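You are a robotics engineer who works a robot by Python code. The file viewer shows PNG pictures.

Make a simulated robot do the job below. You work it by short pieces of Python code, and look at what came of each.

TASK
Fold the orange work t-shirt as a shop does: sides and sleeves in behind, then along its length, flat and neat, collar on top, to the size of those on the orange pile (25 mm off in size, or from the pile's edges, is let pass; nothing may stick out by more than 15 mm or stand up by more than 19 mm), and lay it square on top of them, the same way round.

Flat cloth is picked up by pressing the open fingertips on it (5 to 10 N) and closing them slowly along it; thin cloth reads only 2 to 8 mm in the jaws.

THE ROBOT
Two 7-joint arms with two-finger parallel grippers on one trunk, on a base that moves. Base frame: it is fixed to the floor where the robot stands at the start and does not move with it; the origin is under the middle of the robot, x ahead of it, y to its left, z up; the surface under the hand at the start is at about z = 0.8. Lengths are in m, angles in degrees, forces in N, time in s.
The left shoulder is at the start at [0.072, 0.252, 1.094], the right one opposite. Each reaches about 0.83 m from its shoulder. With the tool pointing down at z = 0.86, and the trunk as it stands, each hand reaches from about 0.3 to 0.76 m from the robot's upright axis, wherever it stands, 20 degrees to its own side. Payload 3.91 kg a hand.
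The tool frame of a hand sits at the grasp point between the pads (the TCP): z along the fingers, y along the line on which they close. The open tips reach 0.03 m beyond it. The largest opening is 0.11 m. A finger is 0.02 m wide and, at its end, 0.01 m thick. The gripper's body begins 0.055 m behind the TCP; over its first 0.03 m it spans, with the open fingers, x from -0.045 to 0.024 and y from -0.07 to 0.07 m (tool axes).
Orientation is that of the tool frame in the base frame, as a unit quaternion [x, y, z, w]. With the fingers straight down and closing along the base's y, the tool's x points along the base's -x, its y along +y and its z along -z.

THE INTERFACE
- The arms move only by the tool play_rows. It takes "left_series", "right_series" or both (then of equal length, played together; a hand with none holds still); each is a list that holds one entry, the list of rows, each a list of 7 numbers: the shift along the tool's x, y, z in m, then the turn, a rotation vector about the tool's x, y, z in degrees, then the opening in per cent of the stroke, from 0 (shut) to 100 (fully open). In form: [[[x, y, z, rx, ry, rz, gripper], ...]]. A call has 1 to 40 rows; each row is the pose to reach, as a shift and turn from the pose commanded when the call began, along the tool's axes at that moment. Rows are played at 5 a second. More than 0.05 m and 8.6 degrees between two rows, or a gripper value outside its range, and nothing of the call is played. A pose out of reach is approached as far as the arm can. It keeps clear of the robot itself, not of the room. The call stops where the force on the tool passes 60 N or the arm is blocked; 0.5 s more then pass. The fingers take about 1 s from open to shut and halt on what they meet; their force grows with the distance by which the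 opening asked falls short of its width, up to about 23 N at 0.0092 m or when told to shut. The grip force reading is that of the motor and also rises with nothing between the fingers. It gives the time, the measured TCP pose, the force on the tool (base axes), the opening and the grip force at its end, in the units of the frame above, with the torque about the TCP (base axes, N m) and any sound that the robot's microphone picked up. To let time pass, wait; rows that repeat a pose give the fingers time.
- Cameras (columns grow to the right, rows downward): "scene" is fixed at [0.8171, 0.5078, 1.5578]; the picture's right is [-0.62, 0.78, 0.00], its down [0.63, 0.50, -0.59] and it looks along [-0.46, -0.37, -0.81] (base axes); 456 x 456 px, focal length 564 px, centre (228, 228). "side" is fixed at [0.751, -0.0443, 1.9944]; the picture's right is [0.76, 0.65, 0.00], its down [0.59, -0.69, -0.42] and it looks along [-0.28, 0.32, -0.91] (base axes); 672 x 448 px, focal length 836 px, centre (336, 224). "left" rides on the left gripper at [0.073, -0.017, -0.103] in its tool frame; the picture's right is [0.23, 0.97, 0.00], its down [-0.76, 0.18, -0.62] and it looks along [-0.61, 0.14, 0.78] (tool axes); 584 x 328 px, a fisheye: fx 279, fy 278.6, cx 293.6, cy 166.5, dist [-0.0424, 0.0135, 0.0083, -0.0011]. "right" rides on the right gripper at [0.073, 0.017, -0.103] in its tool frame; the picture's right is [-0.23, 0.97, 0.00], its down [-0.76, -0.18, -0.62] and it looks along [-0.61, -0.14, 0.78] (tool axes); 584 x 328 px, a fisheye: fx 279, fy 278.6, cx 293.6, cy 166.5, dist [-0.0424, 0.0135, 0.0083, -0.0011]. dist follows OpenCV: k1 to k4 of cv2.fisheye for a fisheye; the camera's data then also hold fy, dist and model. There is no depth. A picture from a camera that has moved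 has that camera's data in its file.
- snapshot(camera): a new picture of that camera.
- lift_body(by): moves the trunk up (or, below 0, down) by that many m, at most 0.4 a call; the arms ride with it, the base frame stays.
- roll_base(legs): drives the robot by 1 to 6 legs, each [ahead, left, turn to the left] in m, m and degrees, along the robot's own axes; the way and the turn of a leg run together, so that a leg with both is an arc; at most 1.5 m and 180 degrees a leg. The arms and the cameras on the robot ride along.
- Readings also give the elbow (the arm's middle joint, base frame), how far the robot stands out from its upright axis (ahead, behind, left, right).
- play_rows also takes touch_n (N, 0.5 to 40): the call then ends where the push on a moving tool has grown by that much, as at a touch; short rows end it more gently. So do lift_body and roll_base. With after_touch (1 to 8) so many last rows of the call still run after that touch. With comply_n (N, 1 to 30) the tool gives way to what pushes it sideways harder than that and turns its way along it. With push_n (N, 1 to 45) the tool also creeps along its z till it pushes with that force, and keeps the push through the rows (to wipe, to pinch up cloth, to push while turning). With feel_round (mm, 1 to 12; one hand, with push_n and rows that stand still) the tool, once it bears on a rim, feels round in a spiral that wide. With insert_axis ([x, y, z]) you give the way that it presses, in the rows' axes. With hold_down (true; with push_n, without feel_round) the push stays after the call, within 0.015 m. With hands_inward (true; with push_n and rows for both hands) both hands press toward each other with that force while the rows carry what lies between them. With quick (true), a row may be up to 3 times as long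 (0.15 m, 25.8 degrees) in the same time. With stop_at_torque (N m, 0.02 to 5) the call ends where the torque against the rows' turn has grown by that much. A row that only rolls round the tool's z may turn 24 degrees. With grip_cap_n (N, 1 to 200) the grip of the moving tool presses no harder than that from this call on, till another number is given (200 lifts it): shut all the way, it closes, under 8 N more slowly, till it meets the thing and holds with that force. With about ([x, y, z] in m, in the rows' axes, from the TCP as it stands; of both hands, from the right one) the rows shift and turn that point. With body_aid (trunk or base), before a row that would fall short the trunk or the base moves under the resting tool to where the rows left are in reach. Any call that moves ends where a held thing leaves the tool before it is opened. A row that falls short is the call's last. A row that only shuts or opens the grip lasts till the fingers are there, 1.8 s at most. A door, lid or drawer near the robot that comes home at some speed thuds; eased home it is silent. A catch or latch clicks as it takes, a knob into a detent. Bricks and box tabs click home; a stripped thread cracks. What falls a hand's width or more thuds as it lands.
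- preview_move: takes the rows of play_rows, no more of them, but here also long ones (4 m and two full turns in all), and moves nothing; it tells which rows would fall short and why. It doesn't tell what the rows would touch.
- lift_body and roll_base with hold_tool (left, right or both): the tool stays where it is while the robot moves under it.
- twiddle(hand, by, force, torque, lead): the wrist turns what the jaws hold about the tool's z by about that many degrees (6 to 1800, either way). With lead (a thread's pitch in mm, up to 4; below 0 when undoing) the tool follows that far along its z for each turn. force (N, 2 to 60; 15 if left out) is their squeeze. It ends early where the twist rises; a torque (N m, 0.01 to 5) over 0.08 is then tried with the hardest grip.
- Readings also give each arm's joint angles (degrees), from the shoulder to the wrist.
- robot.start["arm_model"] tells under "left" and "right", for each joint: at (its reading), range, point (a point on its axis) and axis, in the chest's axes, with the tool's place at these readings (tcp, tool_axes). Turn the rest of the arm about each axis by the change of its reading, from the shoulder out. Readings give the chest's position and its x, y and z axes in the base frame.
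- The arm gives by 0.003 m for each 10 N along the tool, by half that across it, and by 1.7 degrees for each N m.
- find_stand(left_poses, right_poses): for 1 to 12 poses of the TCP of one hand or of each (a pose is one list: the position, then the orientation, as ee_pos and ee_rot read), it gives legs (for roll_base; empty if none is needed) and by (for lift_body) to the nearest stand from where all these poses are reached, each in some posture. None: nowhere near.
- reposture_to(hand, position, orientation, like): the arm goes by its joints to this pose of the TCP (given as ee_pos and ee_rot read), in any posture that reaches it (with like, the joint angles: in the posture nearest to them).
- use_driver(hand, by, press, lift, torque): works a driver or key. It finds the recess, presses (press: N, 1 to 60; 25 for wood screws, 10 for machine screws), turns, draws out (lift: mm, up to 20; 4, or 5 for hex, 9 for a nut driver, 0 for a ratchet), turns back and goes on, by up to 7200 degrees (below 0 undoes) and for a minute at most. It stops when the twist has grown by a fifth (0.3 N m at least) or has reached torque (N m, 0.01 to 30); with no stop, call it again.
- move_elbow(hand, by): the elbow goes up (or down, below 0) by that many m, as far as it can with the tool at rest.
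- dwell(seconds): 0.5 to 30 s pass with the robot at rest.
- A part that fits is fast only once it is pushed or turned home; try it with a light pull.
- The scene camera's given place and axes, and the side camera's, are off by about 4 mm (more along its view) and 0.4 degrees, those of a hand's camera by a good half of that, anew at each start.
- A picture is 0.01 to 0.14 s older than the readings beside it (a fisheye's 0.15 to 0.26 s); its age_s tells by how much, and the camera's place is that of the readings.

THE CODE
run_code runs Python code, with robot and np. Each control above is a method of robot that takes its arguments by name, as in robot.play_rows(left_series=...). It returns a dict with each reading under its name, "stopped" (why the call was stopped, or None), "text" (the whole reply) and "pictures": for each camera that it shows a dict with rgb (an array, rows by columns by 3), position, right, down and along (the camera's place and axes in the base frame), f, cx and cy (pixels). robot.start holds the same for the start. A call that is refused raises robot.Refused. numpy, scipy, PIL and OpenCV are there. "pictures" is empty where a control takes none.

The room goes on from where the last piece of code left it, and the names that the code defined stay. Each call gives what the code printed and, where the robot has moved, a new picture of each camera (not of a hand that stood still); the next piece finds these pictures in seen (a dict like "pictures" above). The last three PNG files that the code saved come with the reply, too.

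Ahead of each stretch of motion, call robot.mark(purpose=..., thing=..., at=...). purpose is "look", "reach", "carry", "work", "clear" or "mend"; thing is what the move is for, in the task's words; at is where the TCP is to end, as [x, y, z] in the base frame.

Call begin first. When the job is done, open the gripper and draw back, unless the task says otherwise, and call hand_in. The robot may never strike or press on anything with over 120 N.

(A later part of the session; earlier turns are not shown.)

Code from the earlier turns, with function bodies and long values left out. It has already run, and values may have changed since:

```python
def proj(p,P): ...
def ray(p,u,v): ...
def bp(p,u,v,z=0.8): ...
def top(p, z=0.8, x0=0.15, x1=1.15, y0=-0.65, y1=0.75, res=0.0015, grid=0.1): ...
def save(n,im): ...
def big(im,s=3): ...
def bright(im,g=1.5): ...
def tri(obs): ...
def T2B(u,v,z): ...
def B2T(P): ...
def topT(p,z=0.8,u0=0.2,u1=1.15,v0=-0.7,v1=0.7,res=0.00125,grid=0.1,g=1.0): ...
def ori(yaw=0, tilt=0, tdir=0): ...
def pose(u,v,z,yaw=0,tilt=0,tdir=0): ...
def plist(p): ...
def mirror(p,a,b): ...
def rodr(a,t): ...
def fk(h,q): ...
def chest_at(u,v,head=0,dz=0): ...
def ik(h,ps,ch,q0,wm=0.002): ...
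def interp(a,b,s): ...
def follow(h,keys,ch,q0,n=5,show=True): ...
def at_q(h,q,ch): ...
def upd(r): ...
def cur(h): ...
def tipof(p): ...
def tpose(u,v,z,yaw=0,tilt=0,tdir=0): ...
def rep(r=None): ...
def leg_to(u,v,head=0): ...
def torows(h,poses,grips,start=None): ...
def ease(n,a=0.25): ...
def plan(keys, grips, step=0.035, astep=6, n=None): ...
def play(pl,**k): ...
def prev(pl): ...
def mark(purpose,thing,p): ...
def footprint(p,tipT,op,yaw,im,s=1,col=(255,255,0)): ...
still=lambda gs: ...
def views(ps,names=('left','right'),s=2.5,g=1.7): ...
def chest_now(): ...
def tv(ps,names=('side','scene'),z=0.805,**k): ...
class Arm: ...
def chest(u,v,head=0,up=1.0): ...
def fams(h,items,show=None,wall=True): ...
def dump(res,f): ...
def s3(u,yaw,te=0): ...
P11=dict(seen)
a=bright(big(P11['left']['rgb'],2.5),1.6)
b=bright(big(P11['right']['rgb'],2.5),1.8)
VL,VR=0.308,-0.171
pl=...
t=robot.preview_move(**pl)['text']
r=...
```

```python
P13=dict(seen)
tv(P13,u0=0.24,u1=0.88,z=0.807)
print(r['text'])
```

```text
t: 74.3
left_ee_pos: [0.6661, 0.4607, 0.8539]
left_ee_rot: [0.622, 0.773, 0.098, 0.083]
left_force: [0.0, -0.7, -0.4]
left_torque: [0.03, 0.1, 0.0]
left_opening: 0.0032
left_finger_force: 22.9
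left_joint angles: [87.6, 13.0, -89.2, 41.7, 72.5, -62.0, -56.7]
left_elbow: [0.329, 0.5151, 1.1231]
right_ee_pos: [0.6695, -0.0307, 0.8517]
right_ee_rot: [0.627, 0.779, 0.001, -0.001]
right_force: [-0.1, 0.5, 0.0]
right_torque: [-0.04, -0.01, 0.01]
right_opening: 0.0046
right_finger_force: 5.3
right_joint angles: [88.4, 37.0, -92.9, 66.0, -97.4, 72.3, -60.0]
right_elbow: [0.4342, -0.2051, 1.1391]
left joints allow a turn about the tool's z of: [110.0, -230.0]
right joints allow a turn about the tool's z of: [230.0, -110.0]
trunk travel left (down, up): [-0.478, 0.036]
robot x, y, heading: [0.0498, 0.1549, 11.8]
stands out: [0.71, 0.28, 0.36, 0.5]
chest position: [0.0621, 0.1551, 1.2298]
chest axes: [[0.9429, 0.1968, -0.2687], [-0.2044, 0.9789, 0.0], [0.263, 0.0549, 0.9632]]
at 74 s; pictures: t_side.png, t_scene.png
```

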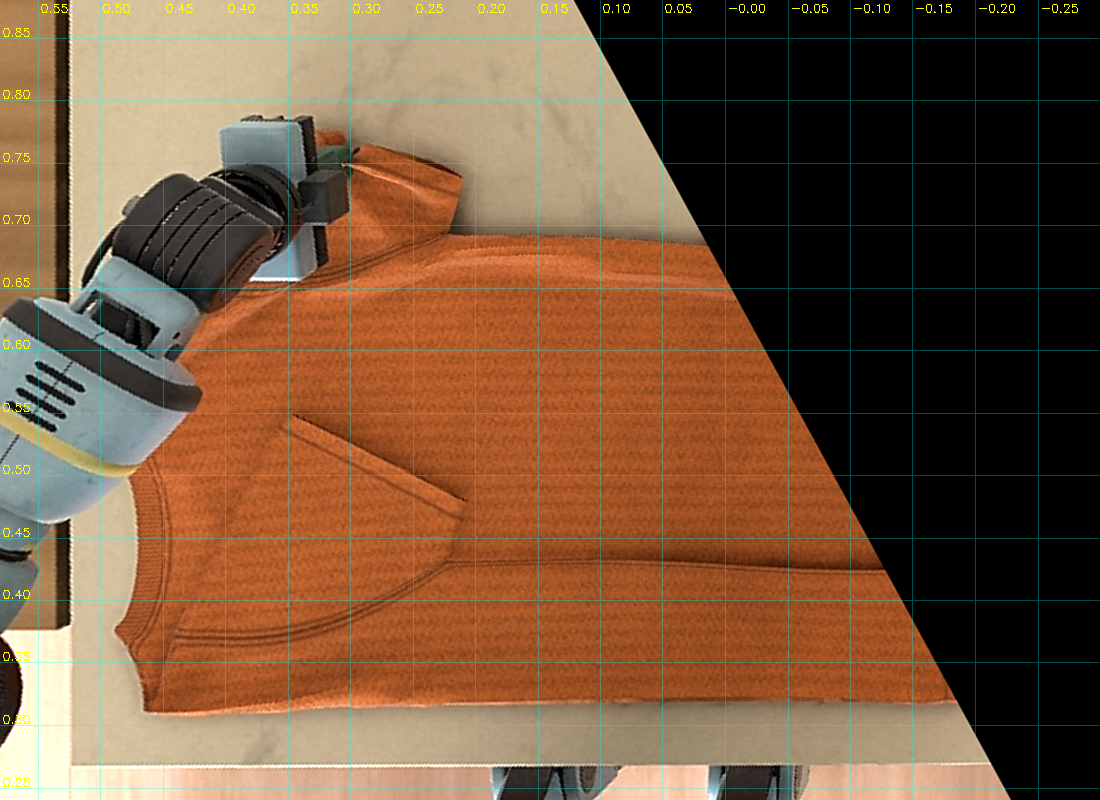

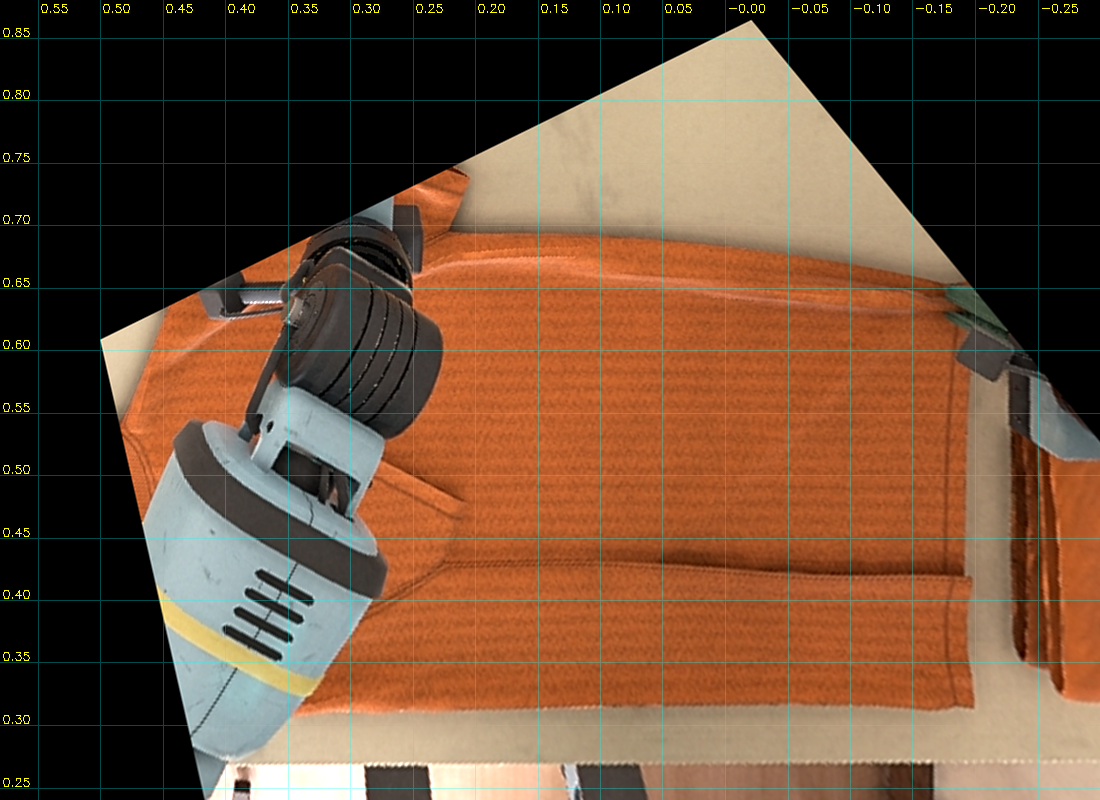

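```python
angs=[30,60,90,120,150]
KL=[tpose(.600+.157*np.cos(np.radians(a)),VL,.812+.138*np.sin(np.radians(a)),-90,15+10*a/180) for a in angs]+[tpose(.447,VL,.83,-90,25)]
KR=[tpose(.601+.047*np.cos(np.radians(a)),VR,.818+.040*np.sin(np.radians(a)),-90,30*a/180) for a in angs]+[tpose(.556,VR,.828,-90,30)]
mark('work','orange work t-shirt',KL[-1])
pl=plan({'left':KL,'right':KR},{'left':0,'right':0},step=0.022)
t=robot.preview_move(**pl)['text']; print(t,len(pl['left_series'][0]))
if 'every row' in t: r=play(pl)
```

```text
every row is in reach 24
t 79.8 stopped None
left tip [0.4476 0.3073 0.8288] zax [ 0.42  0.   -0.91] F [ 0.3 -0.5 -0.2] open 0.0032 ff 23.1 q [  80   45 -106  131   28  -80    8] elb [0.34 0.6  1.11]
right tip [ 0.556  -0.1705  0.8287] zax [ 0.5  -0.01 -0.87] F [0.3 0.4 0. ] open 0.0046 ff 6.1 q [  80   62  -97  115 -145   56  -18] elb [ 0.27 -0.39  1.14]
base [0.081 0.141] -0.4 chest [0.094 0.138 1.229] [0.9425, 0.1968, -0.27] [-0.478, 0.036]
at 80 s; pictures: scene, right, left, side
```

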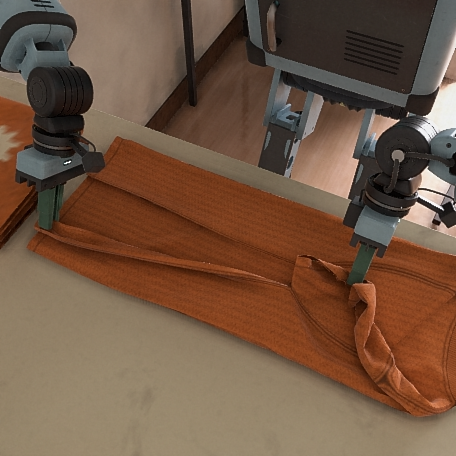

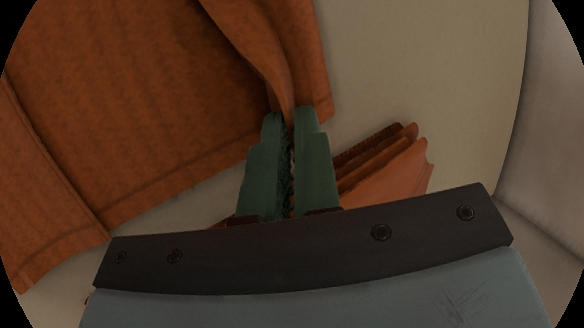

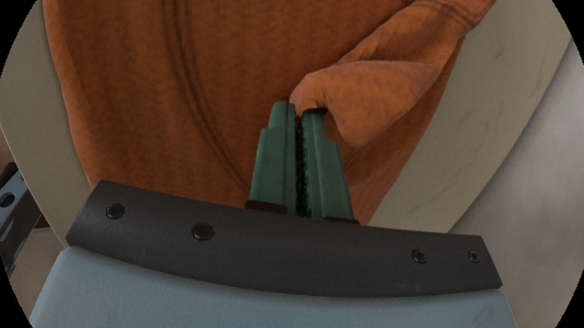

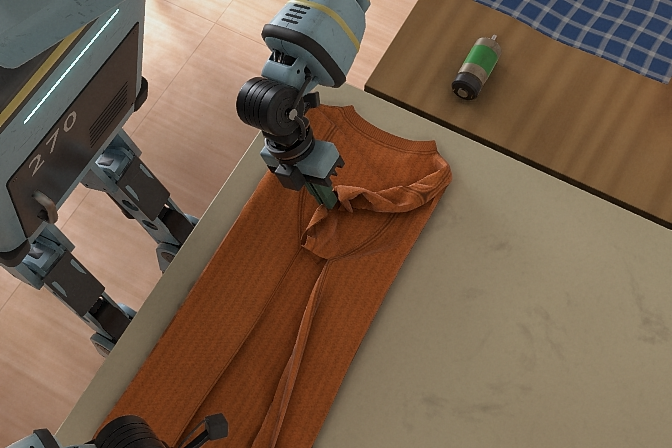

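```python
P14=dict(seen)
tv(P14,u0=0.24,u1=0.72,z=0.807)
save('a.png',np.hstack([bright(big(P14['side']['rgb'][90:290,270:470],4),1.4),bright(big(P14['scene']['rgb'][230:430,256:456],4),1.4)]))
```

```text
at 80 s; pictures: t_side.png, t_scene.png, a.png
```

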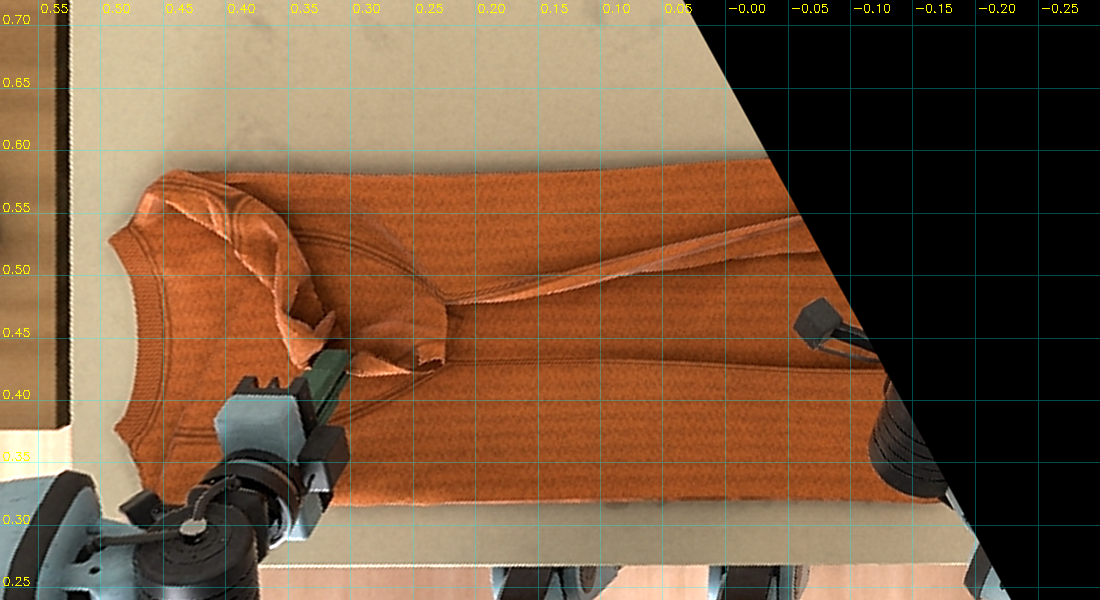

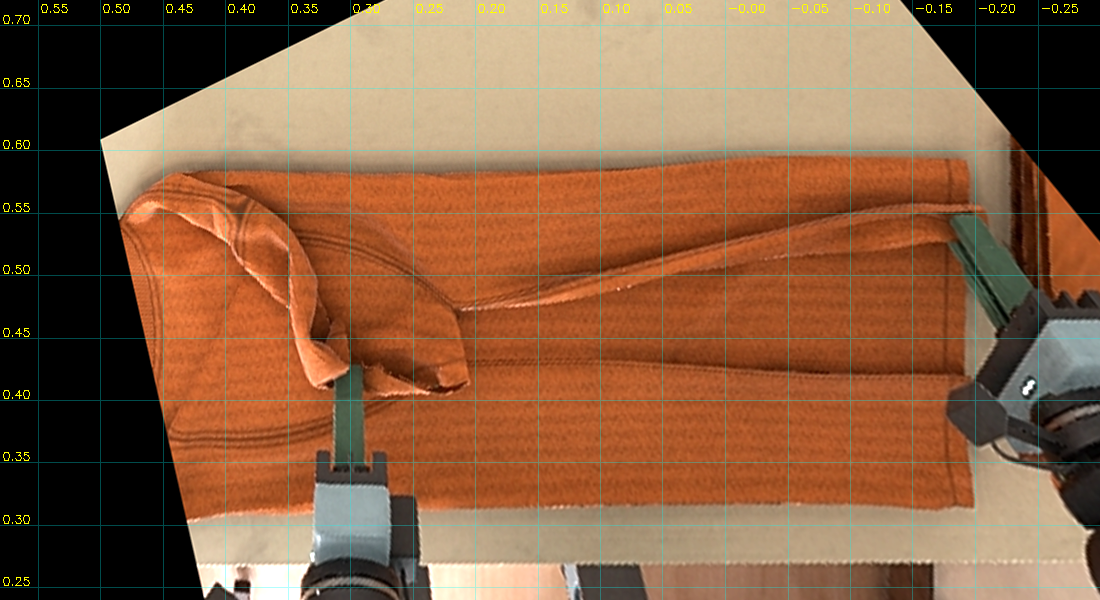

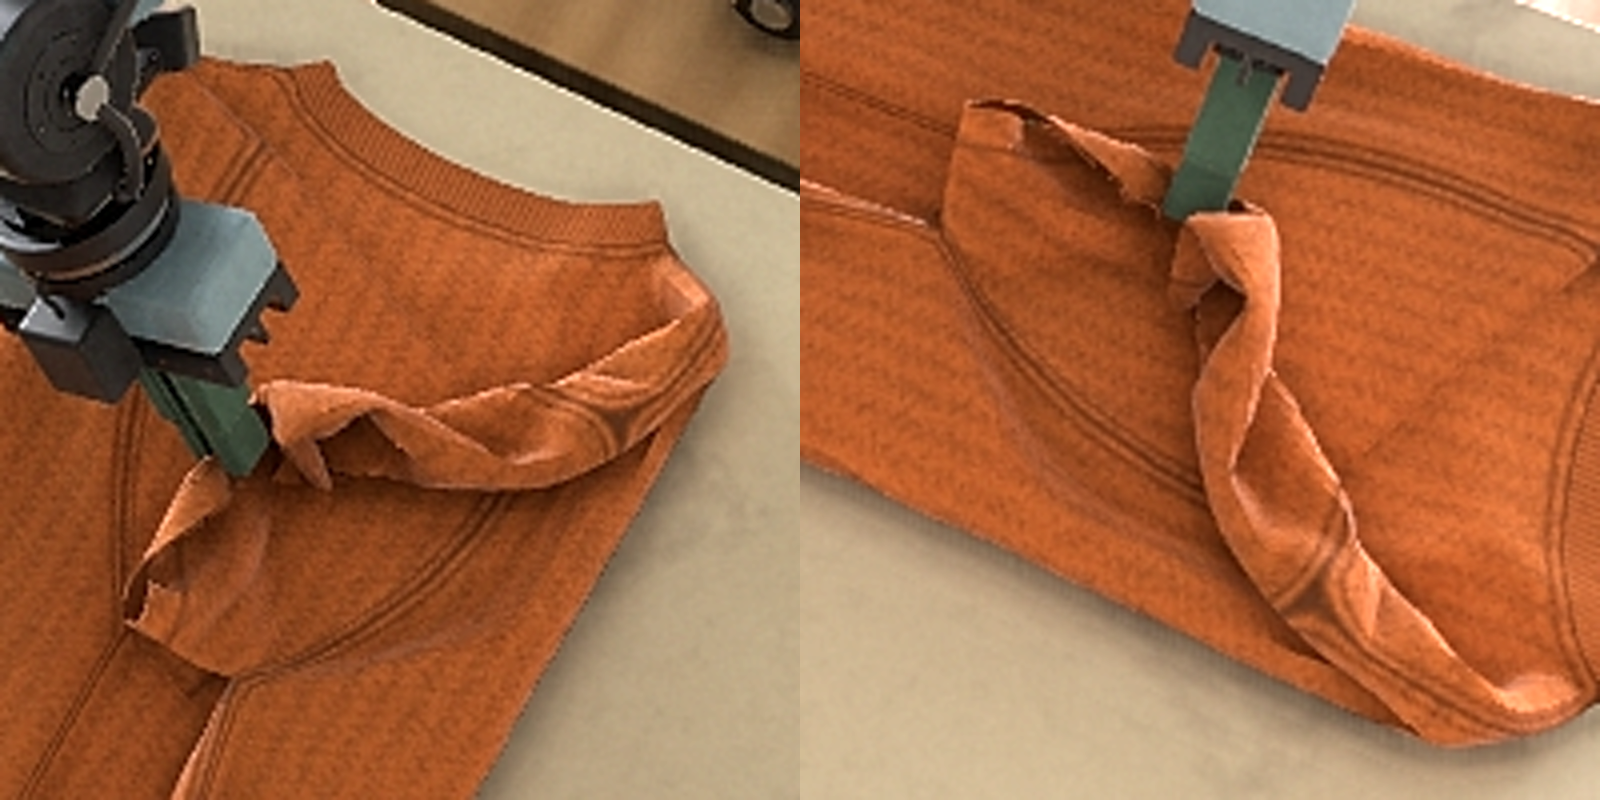

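```python
mark('clear','orange work t-shirt',tpose(.44,VL,.865,-90,25))
pl=plan({'left':[tpose(.447,VL,.840,-90,25),tpose(.438,VL,.868,-90,20)],'right':[tpose(.556,VR,.841,-90,30),tpose(.540,VR,.868,-90,25)]},{'left':[0,55,60],'right':[0,55,60]},n=7)
for h in ['left','right']:
    for i,g in enumerate([18,36,52,60,60,60,60]): pl[h+'_series'][0][i][6]=g
r=play(pl)
```

```text
t 81.9 stopped None
left tip [0.4377 0.3077 0.8685] zax [ 0.34 -0.   -0.94] F [ 0.  -0.3  0. ] open 0.0658 ff 0.1 q [  86   47 -102  135   41  -83    6] elb [0.35 0.61 1.14]
right tip [ 0.5392 -0.1712  0.8679] zax [ 0.42  0.   -0.91] F [ 0.1  0.5 -0.2] open 0.0664 ff 0.0 q [  85   65  -95  120 -134   62  -23] elb [ 0.27 -0.4   1.16]
base [0.081 0.141] -0.4 chest [0.093 0.138 1.23 ] [0.943, 0.1969, -0.2683] [-0.478, 0.036]
at 82 s; pictures: scene, right, left, side
```

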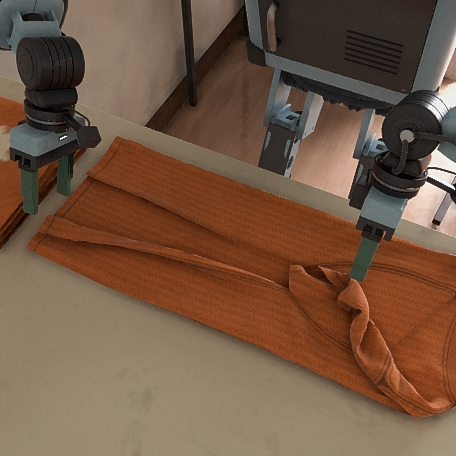

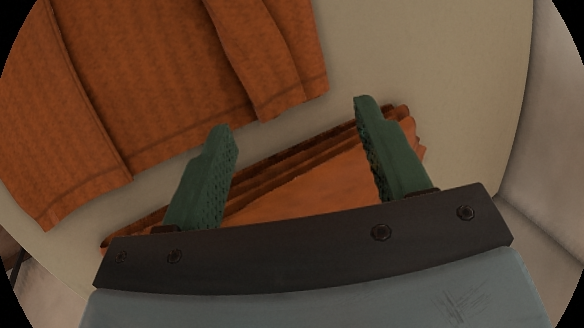

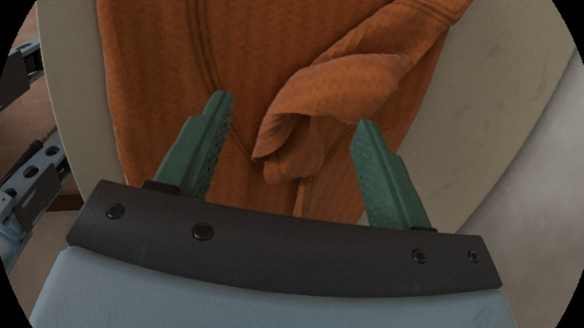

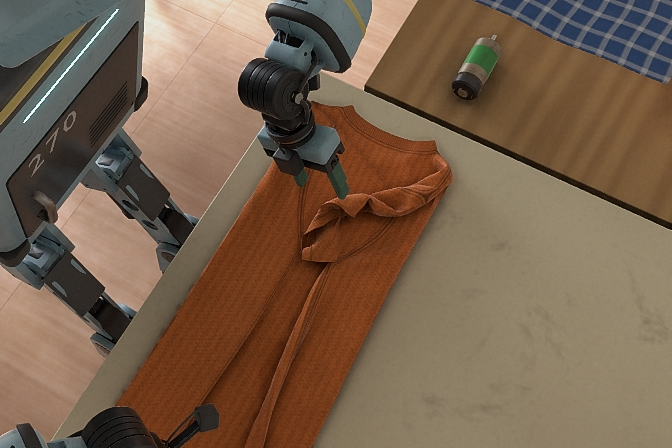

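```python
P15=dict(seen)
tv(P15,u0=0.24,u1=0.72,z=0.812)
save('a.png',np.vstack([np.hstack([bright(big(P15['side']['rgb'][110:290,280:470],4),1.4),bright(big(P15['scene']['rgb'][245:425,266:456],4),1.4)]),np.hstack([bright(big(P15['left']['rgb'][0:180,240:430],4),1.8),bright(big(P15['right']['rgb'][0:180,160:350],4),2.0)])]))
```

```text
at 82 s; pictures: t_side.png, t_scene.png, a.png
```

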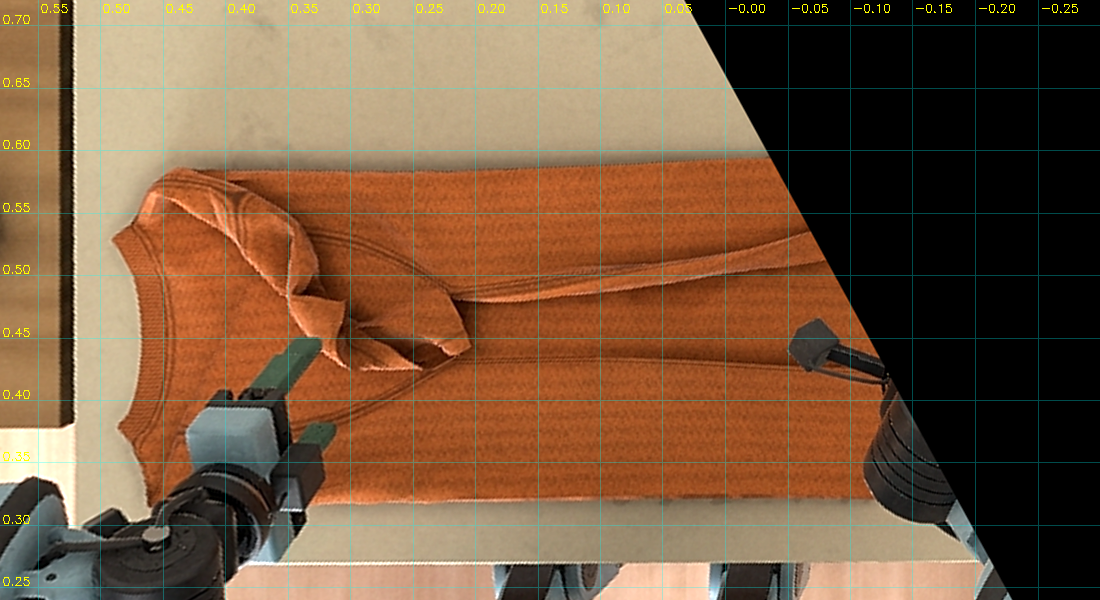

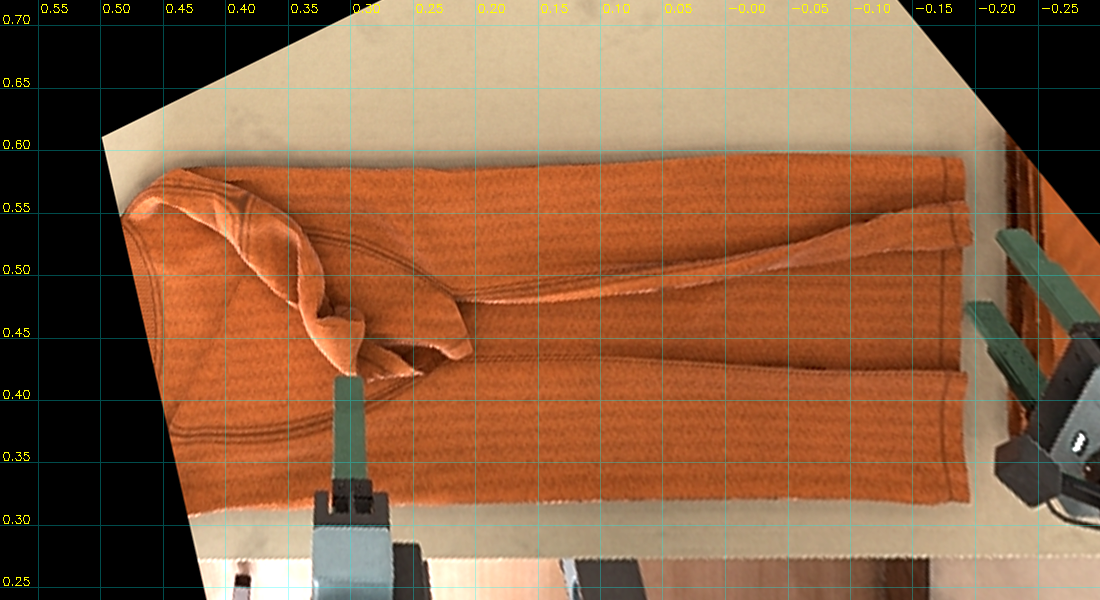

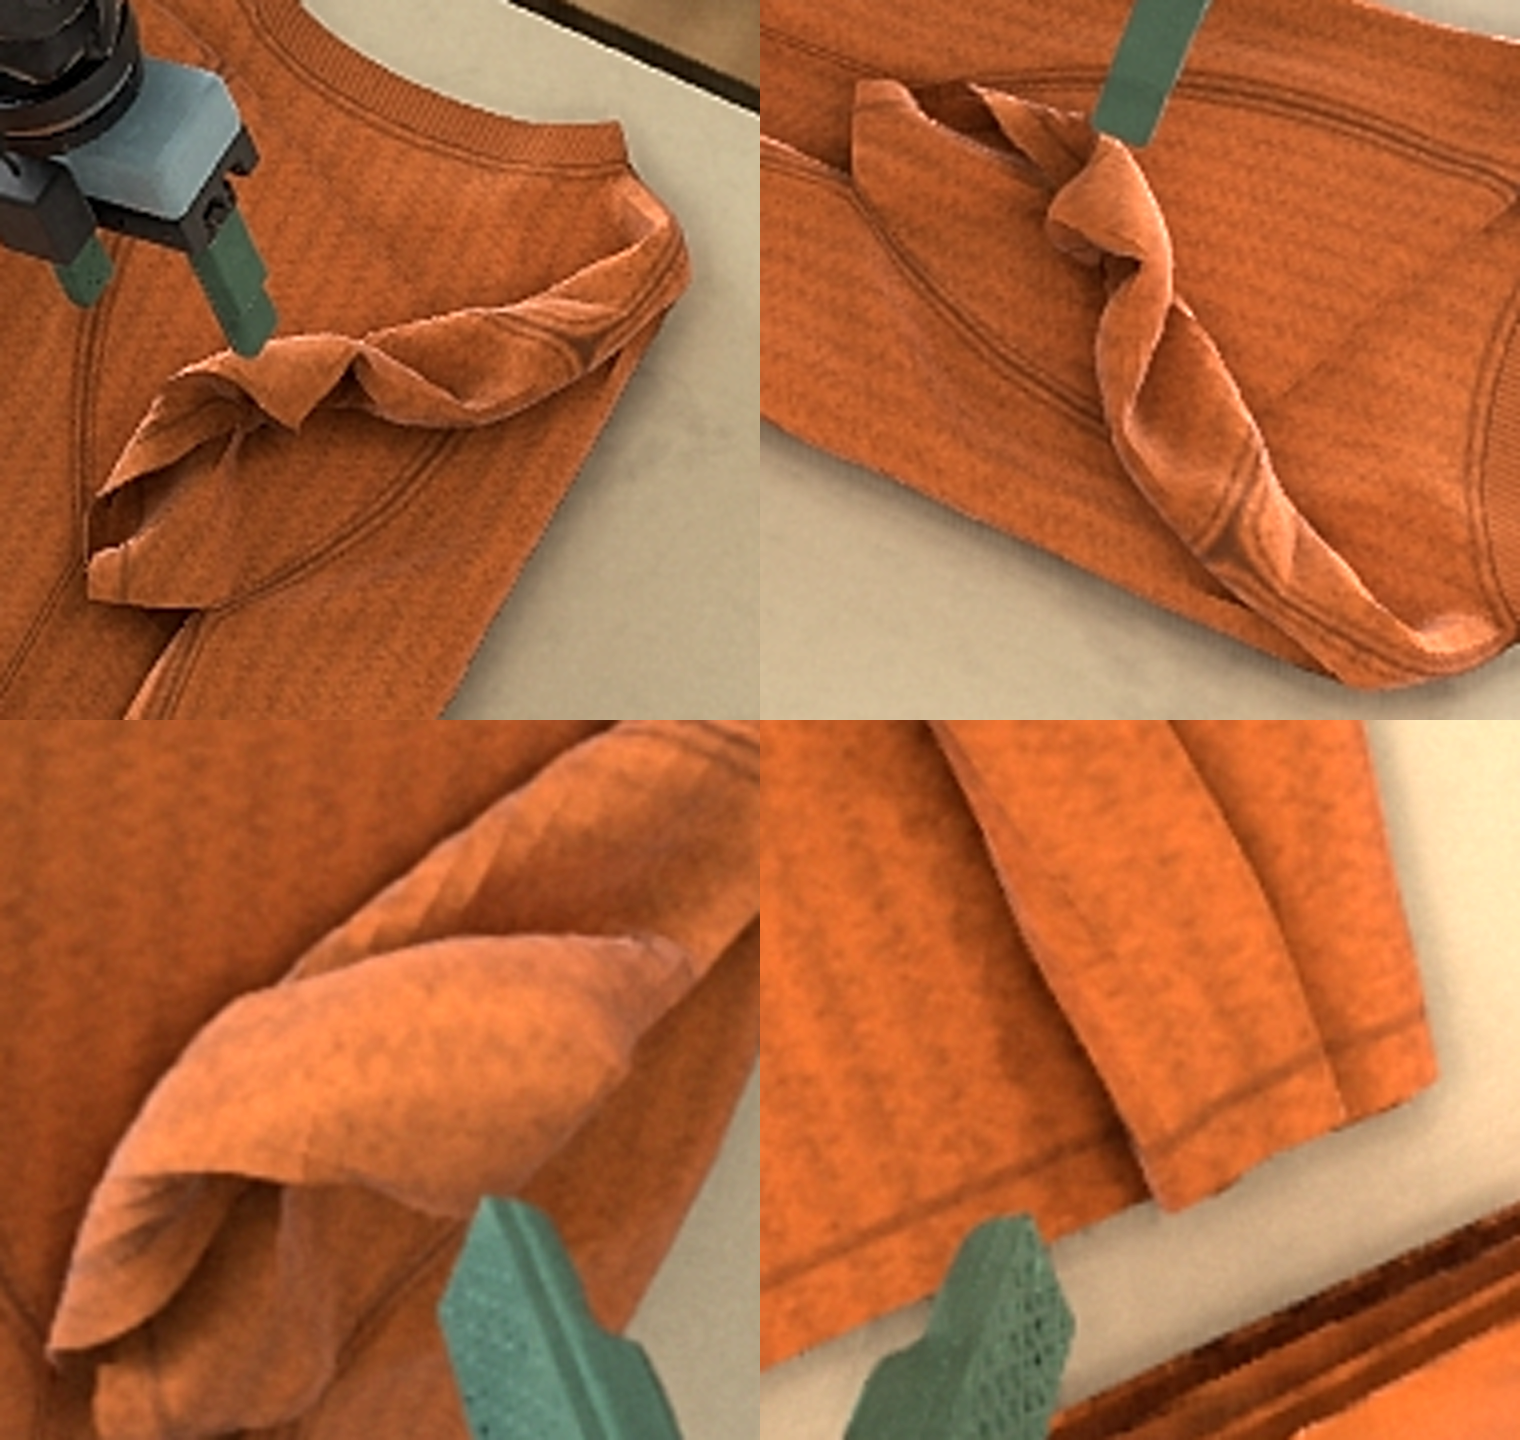

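```python
sd=lambda x,y:(P15['side'],280+x/4-.375,110+y/4-.375)
scn=lambda x,y:(P15['scene'],266+(x-760)/4-.375,245+y/4-.375)
lf=lambda x,y:(P15['left'],240+x/4-.375,(y-720)/4-.375)
rt=lambda x,y:(P15['right'],160+(x-760)/4-.375,(y-720)/4-.375)
for n,o in {'tip':[sd(297,428),scn(1047,215),lf(465,1213)],'tip2':[sd(297,428),scn(1047,215)],'kink':[sd(358,345),scn(1140,260)],'X':[sd(585,345),scn(1222,550)],'cuffback':[sd(97,495),scn(970,85),lf(52,1355)],'cufflow':[sd(90,598),scn(857,82)],'armpit':[sd(200,610),scn(852,180)],'collar':[sd(620,122),(P15['side'],280+620/4,110+122/4+.01)],'bulge':[sd(450,428),scn(1125,450)],'s1 shoulder':[sd(175,375),scn(1105,135)]}.items():
    try:
        X,e=tri(o); print(n,np.round(B2T(X),3),e)
    except Exception as ex: print(n,ex)
for n,o in {'hair apex':[rt(1165,1212),(P15['scene'],47,217)],'hair edge':[rt(1343,1128),(P15['scene'],36,231)],'fold2':[rt(1436,1080),(P15['scene'],28,249)],'flap1':[(P15['right'],133,180),(P15['scene'],87,175)],'fold1':[(P15['right'],47,231),(P15['scene'],117,137)]}.items():
    X,e=tri(o); print(n,np.round(B2T(X),3),e)
ims=[bright(big(P15['side']['rgb'][175:245,315:400],9),1.4),bright(big(P15['scene']['rgb'][260:330,305:390],9),1.4)]
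save('a.png',np.hstack(ims))
save('b.png',bright(big(P15['left']['rgb'][0:220,220:480],5),1.7))
```

```text
tip [0.489 0.293 0.852] [array([ 2.4, -1.8]), array([0.7, 2. ]), array([-7.1,  6.5])]
tip2 [0.486 0.29  0.85 ] [array([-0.2, -0.7]), array([-0.6,  0.4])]
kink [0.493 0.326 0.86 ] [array([0.1, 0.3]), array([ 0.4, -0.2])]
X [0.564 0.386 0.824] [array([0.2, 0.4]), array([ 0.5, -0.3])]
cuffback [0.43  0.243 0.822] [array([ 2.7, -1.1]), array([-1. ,  0.7]), array([-5.6,  2.6])]
cufflow [0.444 0.203 0.817] [array([-0.3, -0.7]), array([-0.5,  0.4])]
armpit [0.484 0.218 0.817] [array([-0. , -0.1]), array([0., 0.])]
collar [ 0.725 -0.202  1.994] [array([0.2, 0.1]), array([-0.2, -0.3])]
bulge [0.527 0.346 0.787] [array([-0.1, -0.2]), array([-0.1,  0.1])]
s1 shoulder [0.429 0.297 0.825] [array([-0.1, -0.3]), array([-0.2,  0.1])]
hair apex [ 0.532 -0.191  0.816] [array([1.1, 1.4]), array([0.8, 0.4])]
hair edge [ 0.567 -0.185  0.824] [array([0.6, 0.9]), array([0.5, 0.2])]
fold2 [ 0.594 -0.188  0.809] [array([-1.1, -1.6]), array([-0.9, -0.4])]
flap1 [ 0.428 -0.185  0.818] [array([-0.2, -0.1]), array([-0.1,  0. ])]
fold1 [ 0.328 -0.186  0.82 ] [array([-0.2,  1. ]), array([0.1, 0.5])]
at 82 s; pictures: a.png, b.png
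```

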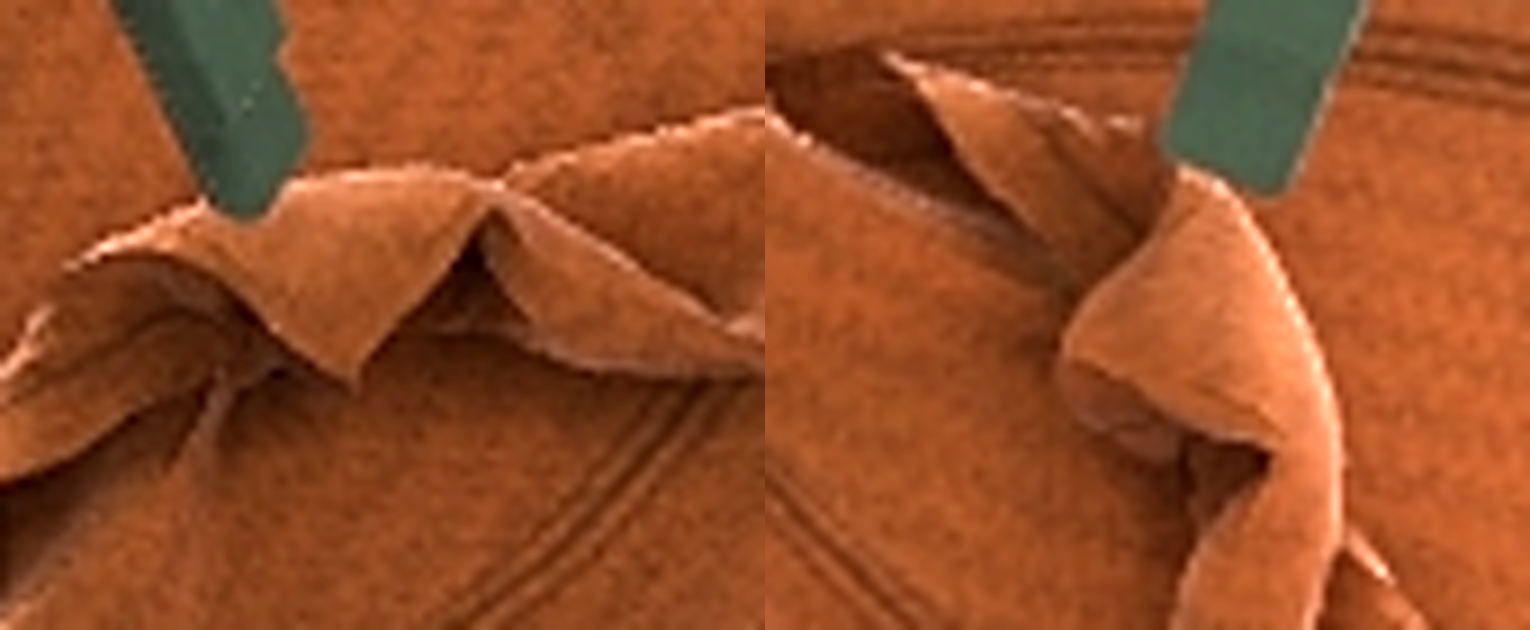

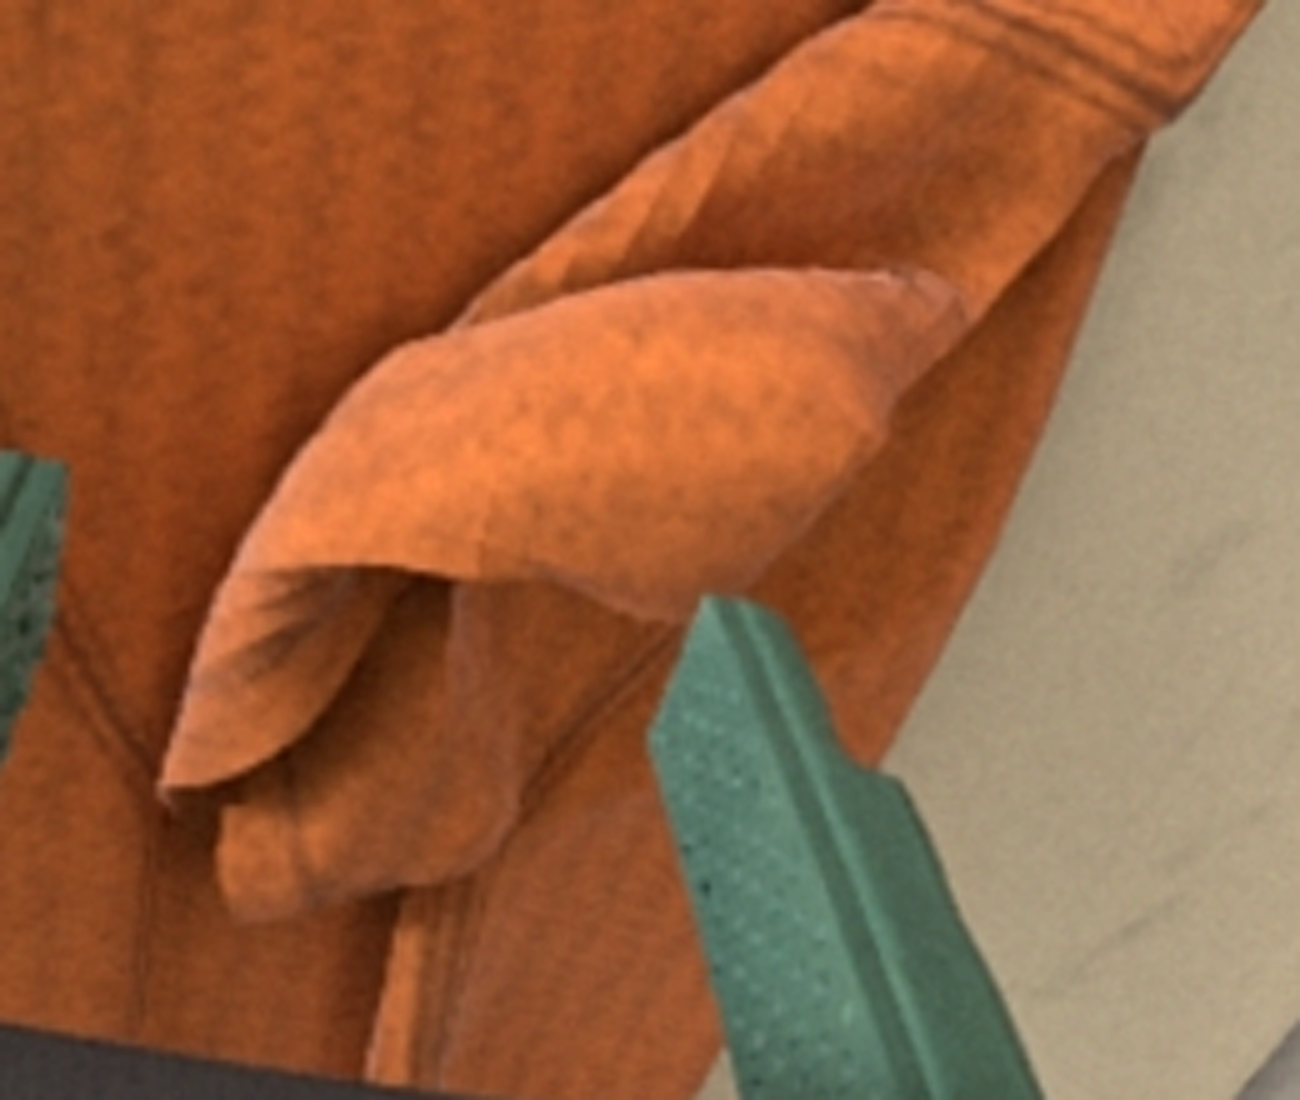

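```python
mark('mend','orange work t-shirt',tpose(.395,.392,.821,-37))
pl=plan({'left':[tpose(.455,.306,.89,-80,14),tpose(.535,.305,.885,-42,2),tpose(.547,.309,.85,-37),tpose(.547,.309,.821,-37)],
         'right':[tpose(.555,-.169,.868,-90,18),tpose(.592,-.166,.85,-90,3),tpose(.597,-.166,.83,-90,0),tpose(.597,-.166,.8135,-90,0)]},{'left':[60,64,68,68,68],'right':[60,35,5,0,0]},step=0.025,astep=7)
t=robot.preview_move(**pl)['text']; print(t,len(pl['left_series'][0]))
if 'every row' in t: r=play(pl)
```

```text
every row is in reach 13
t 85.0 stopped None
left tip [0.5465 0.3091 0.8199] zax [-0.  0. -1.] F [ 0.1 -0.2 -0.1] open 0.0748 ff 0.0 q [ 82  36 -89  95  69 -79  24] elb [0.38 0.56 1.11]
right tip [ 0.5978 -0.1657  0.8133] zax [ 0. -0. -1.] F [0.  0.  0.5] open 0.0 ff 17.0 q [  87   44  -95   81 -101   71  -51] elb [ 0.36 -0.33  1.14]
base [0.082 0.141] -0.4 chest [0.094 0.138 1.229] [0.9424, 0.1967, -0.2706] [-0.478, 0.036]
at 85 s; pictures: scene, right, left, side
```

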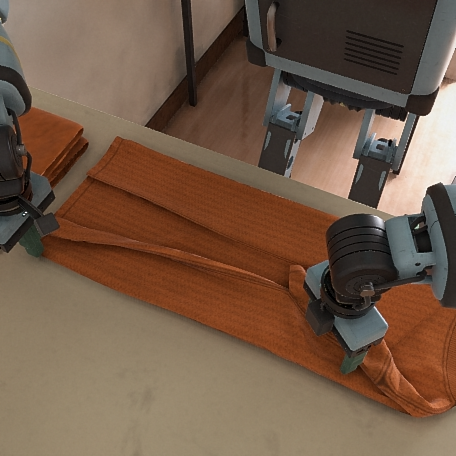

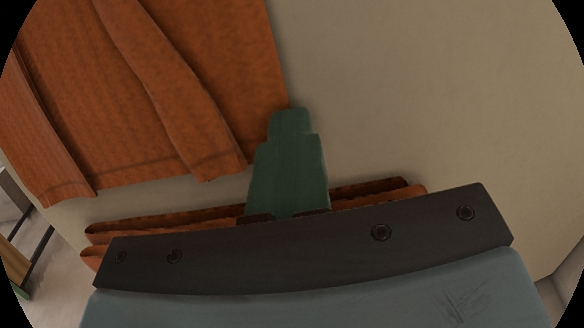

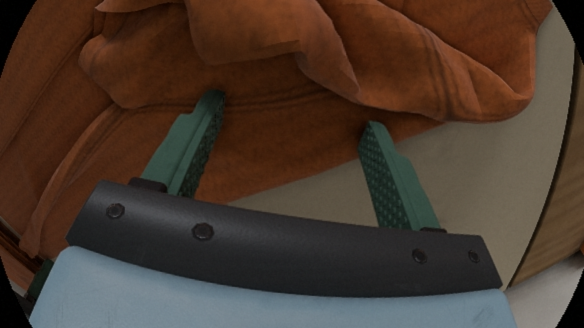

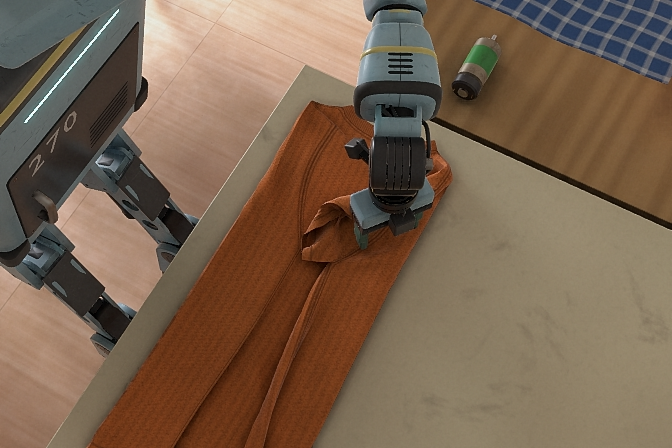

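```python
P16=dict(seen)
pl=plan({'left':[tpose(.475,.36,.820,-37)],'right':[tpose(.535,-.166,.8135,-90,0)]},{'left':68,'right':0},n=10)
r=play(pl)
```

```text
t 87.5 stopped None
left tip [0.4756 0.3606 0.8208] zax [-0.  0. -1.] F [ 0.7 -1.  -0.3] open 0.0748 ff 0.0 q [ 79  49 -91 112  66 -78  29] elb [0.33 0.62 1.12]
right tip [ 0.5351 -0.166   0.8132] zax [ 0. -0. -1.] F [0.4 0.3 0.2] open 0.0 ff 16.8 q [  86   52  -96   97 -106   70  -42] elb [ 0.32 -0.36  1.14]
base [0.081 0.141] -0.4 chest [0.093 0.138 1.23 ] [0.9432, 0.1969, -0.2677] [-0.478, 0.036]
at 88 s; pictures: scene, right, left, side
```

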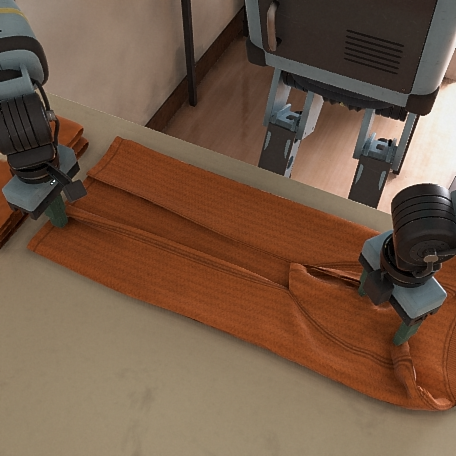

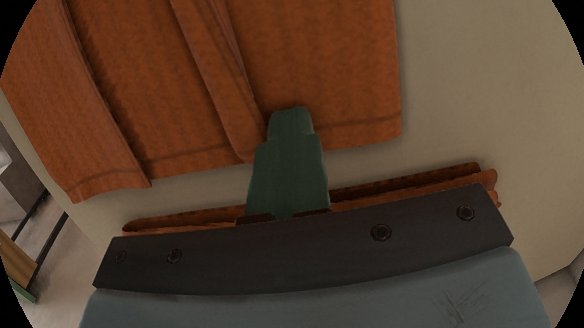

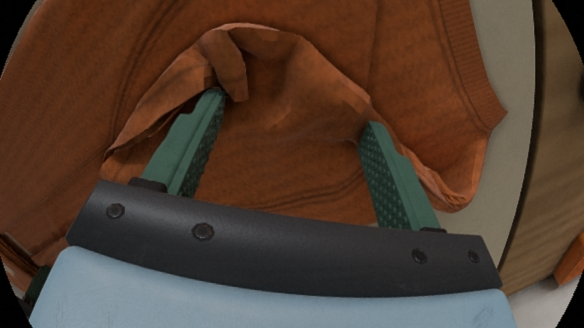

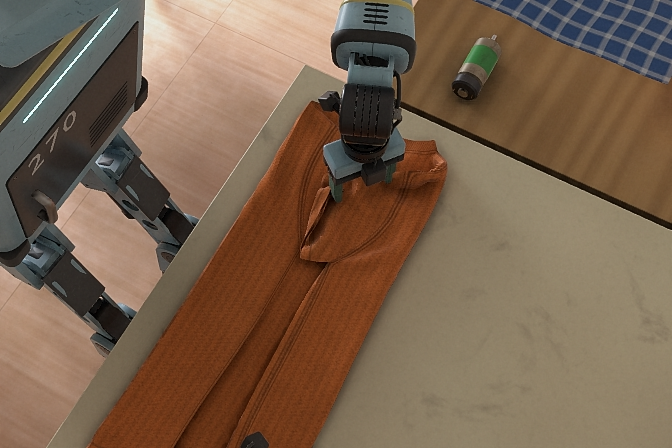

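```python
P17=dict(seen)
pl=plan({'left':[tpose(.432,.388,.820,-48),tpose(.402,.396,.820,-50)],'right':[tpose(.497,-.166,.8135,-90,0),tpose(.472,-.166,.8145,-90,0)]},{'left':[68,95,100],'right':0},n=11)
t=robot.preview_move(**pl)['text']; print(t)
if 'every row' in t: r=play(pl)
```

```text
every row is in reach
t 90.5 stopped None
left tip [0.402  0.3956 0.8198] zax [ 0. -0. -1.] F [ 0.3 -0.3 -0.1] open 0.1076 ff 0.1 q [ 77  61 -95 127  60 -75  21] elb [0.28 0.67 1.13]
right tip [ 0.4716 -0.166   0.8152] zax [-0.  0. -1.] F [0.1 0.5 0.3] open 0.0 ff 16.9 q [  85   60  -99  111 -110   70  -34] elb [ 0.29 -0.39  1.15]
base [0.081 0.141] -0.4 chest [0.094 0.138 1.23 ] [0.9428, 0.1968, -0.269] [-0.478, 0.036]
at 91 s; pictures: scene, right, left, side
```

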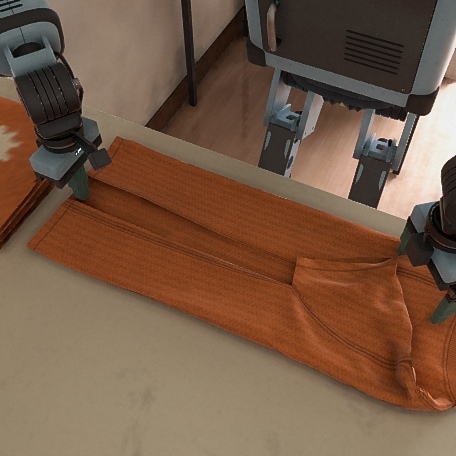

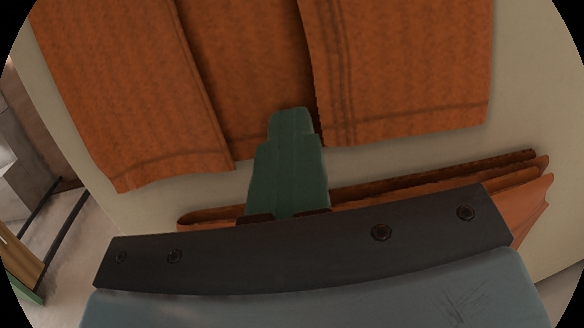

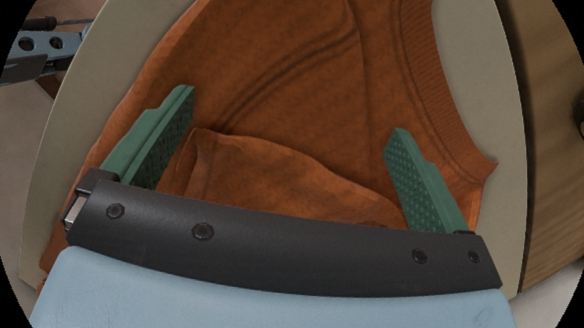

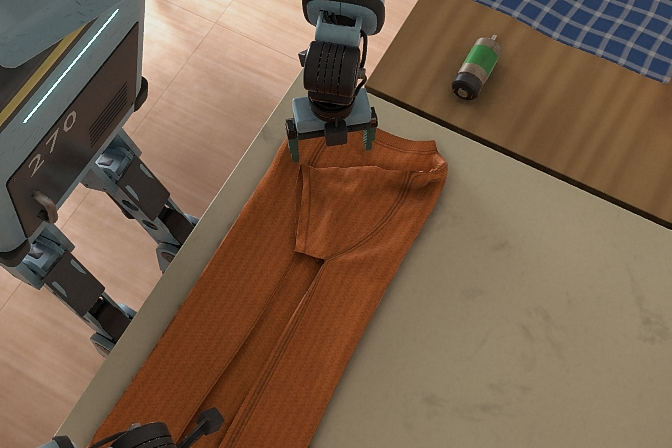

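```python
P18=dict(seen)
tv(P18,u0=0.24,u1=0.72,z=0.812)
ims=[bright(big(P18['side']['rgb'][130:215,375:460],9),1.4),bright(big(P18['scene']['rgb'][340:425,371:456],9),1.4)]
save('a.png',np.hstack(ims))
```

```text
at 91 s; pictures: t_side.png, t_scene.png, a.png
```

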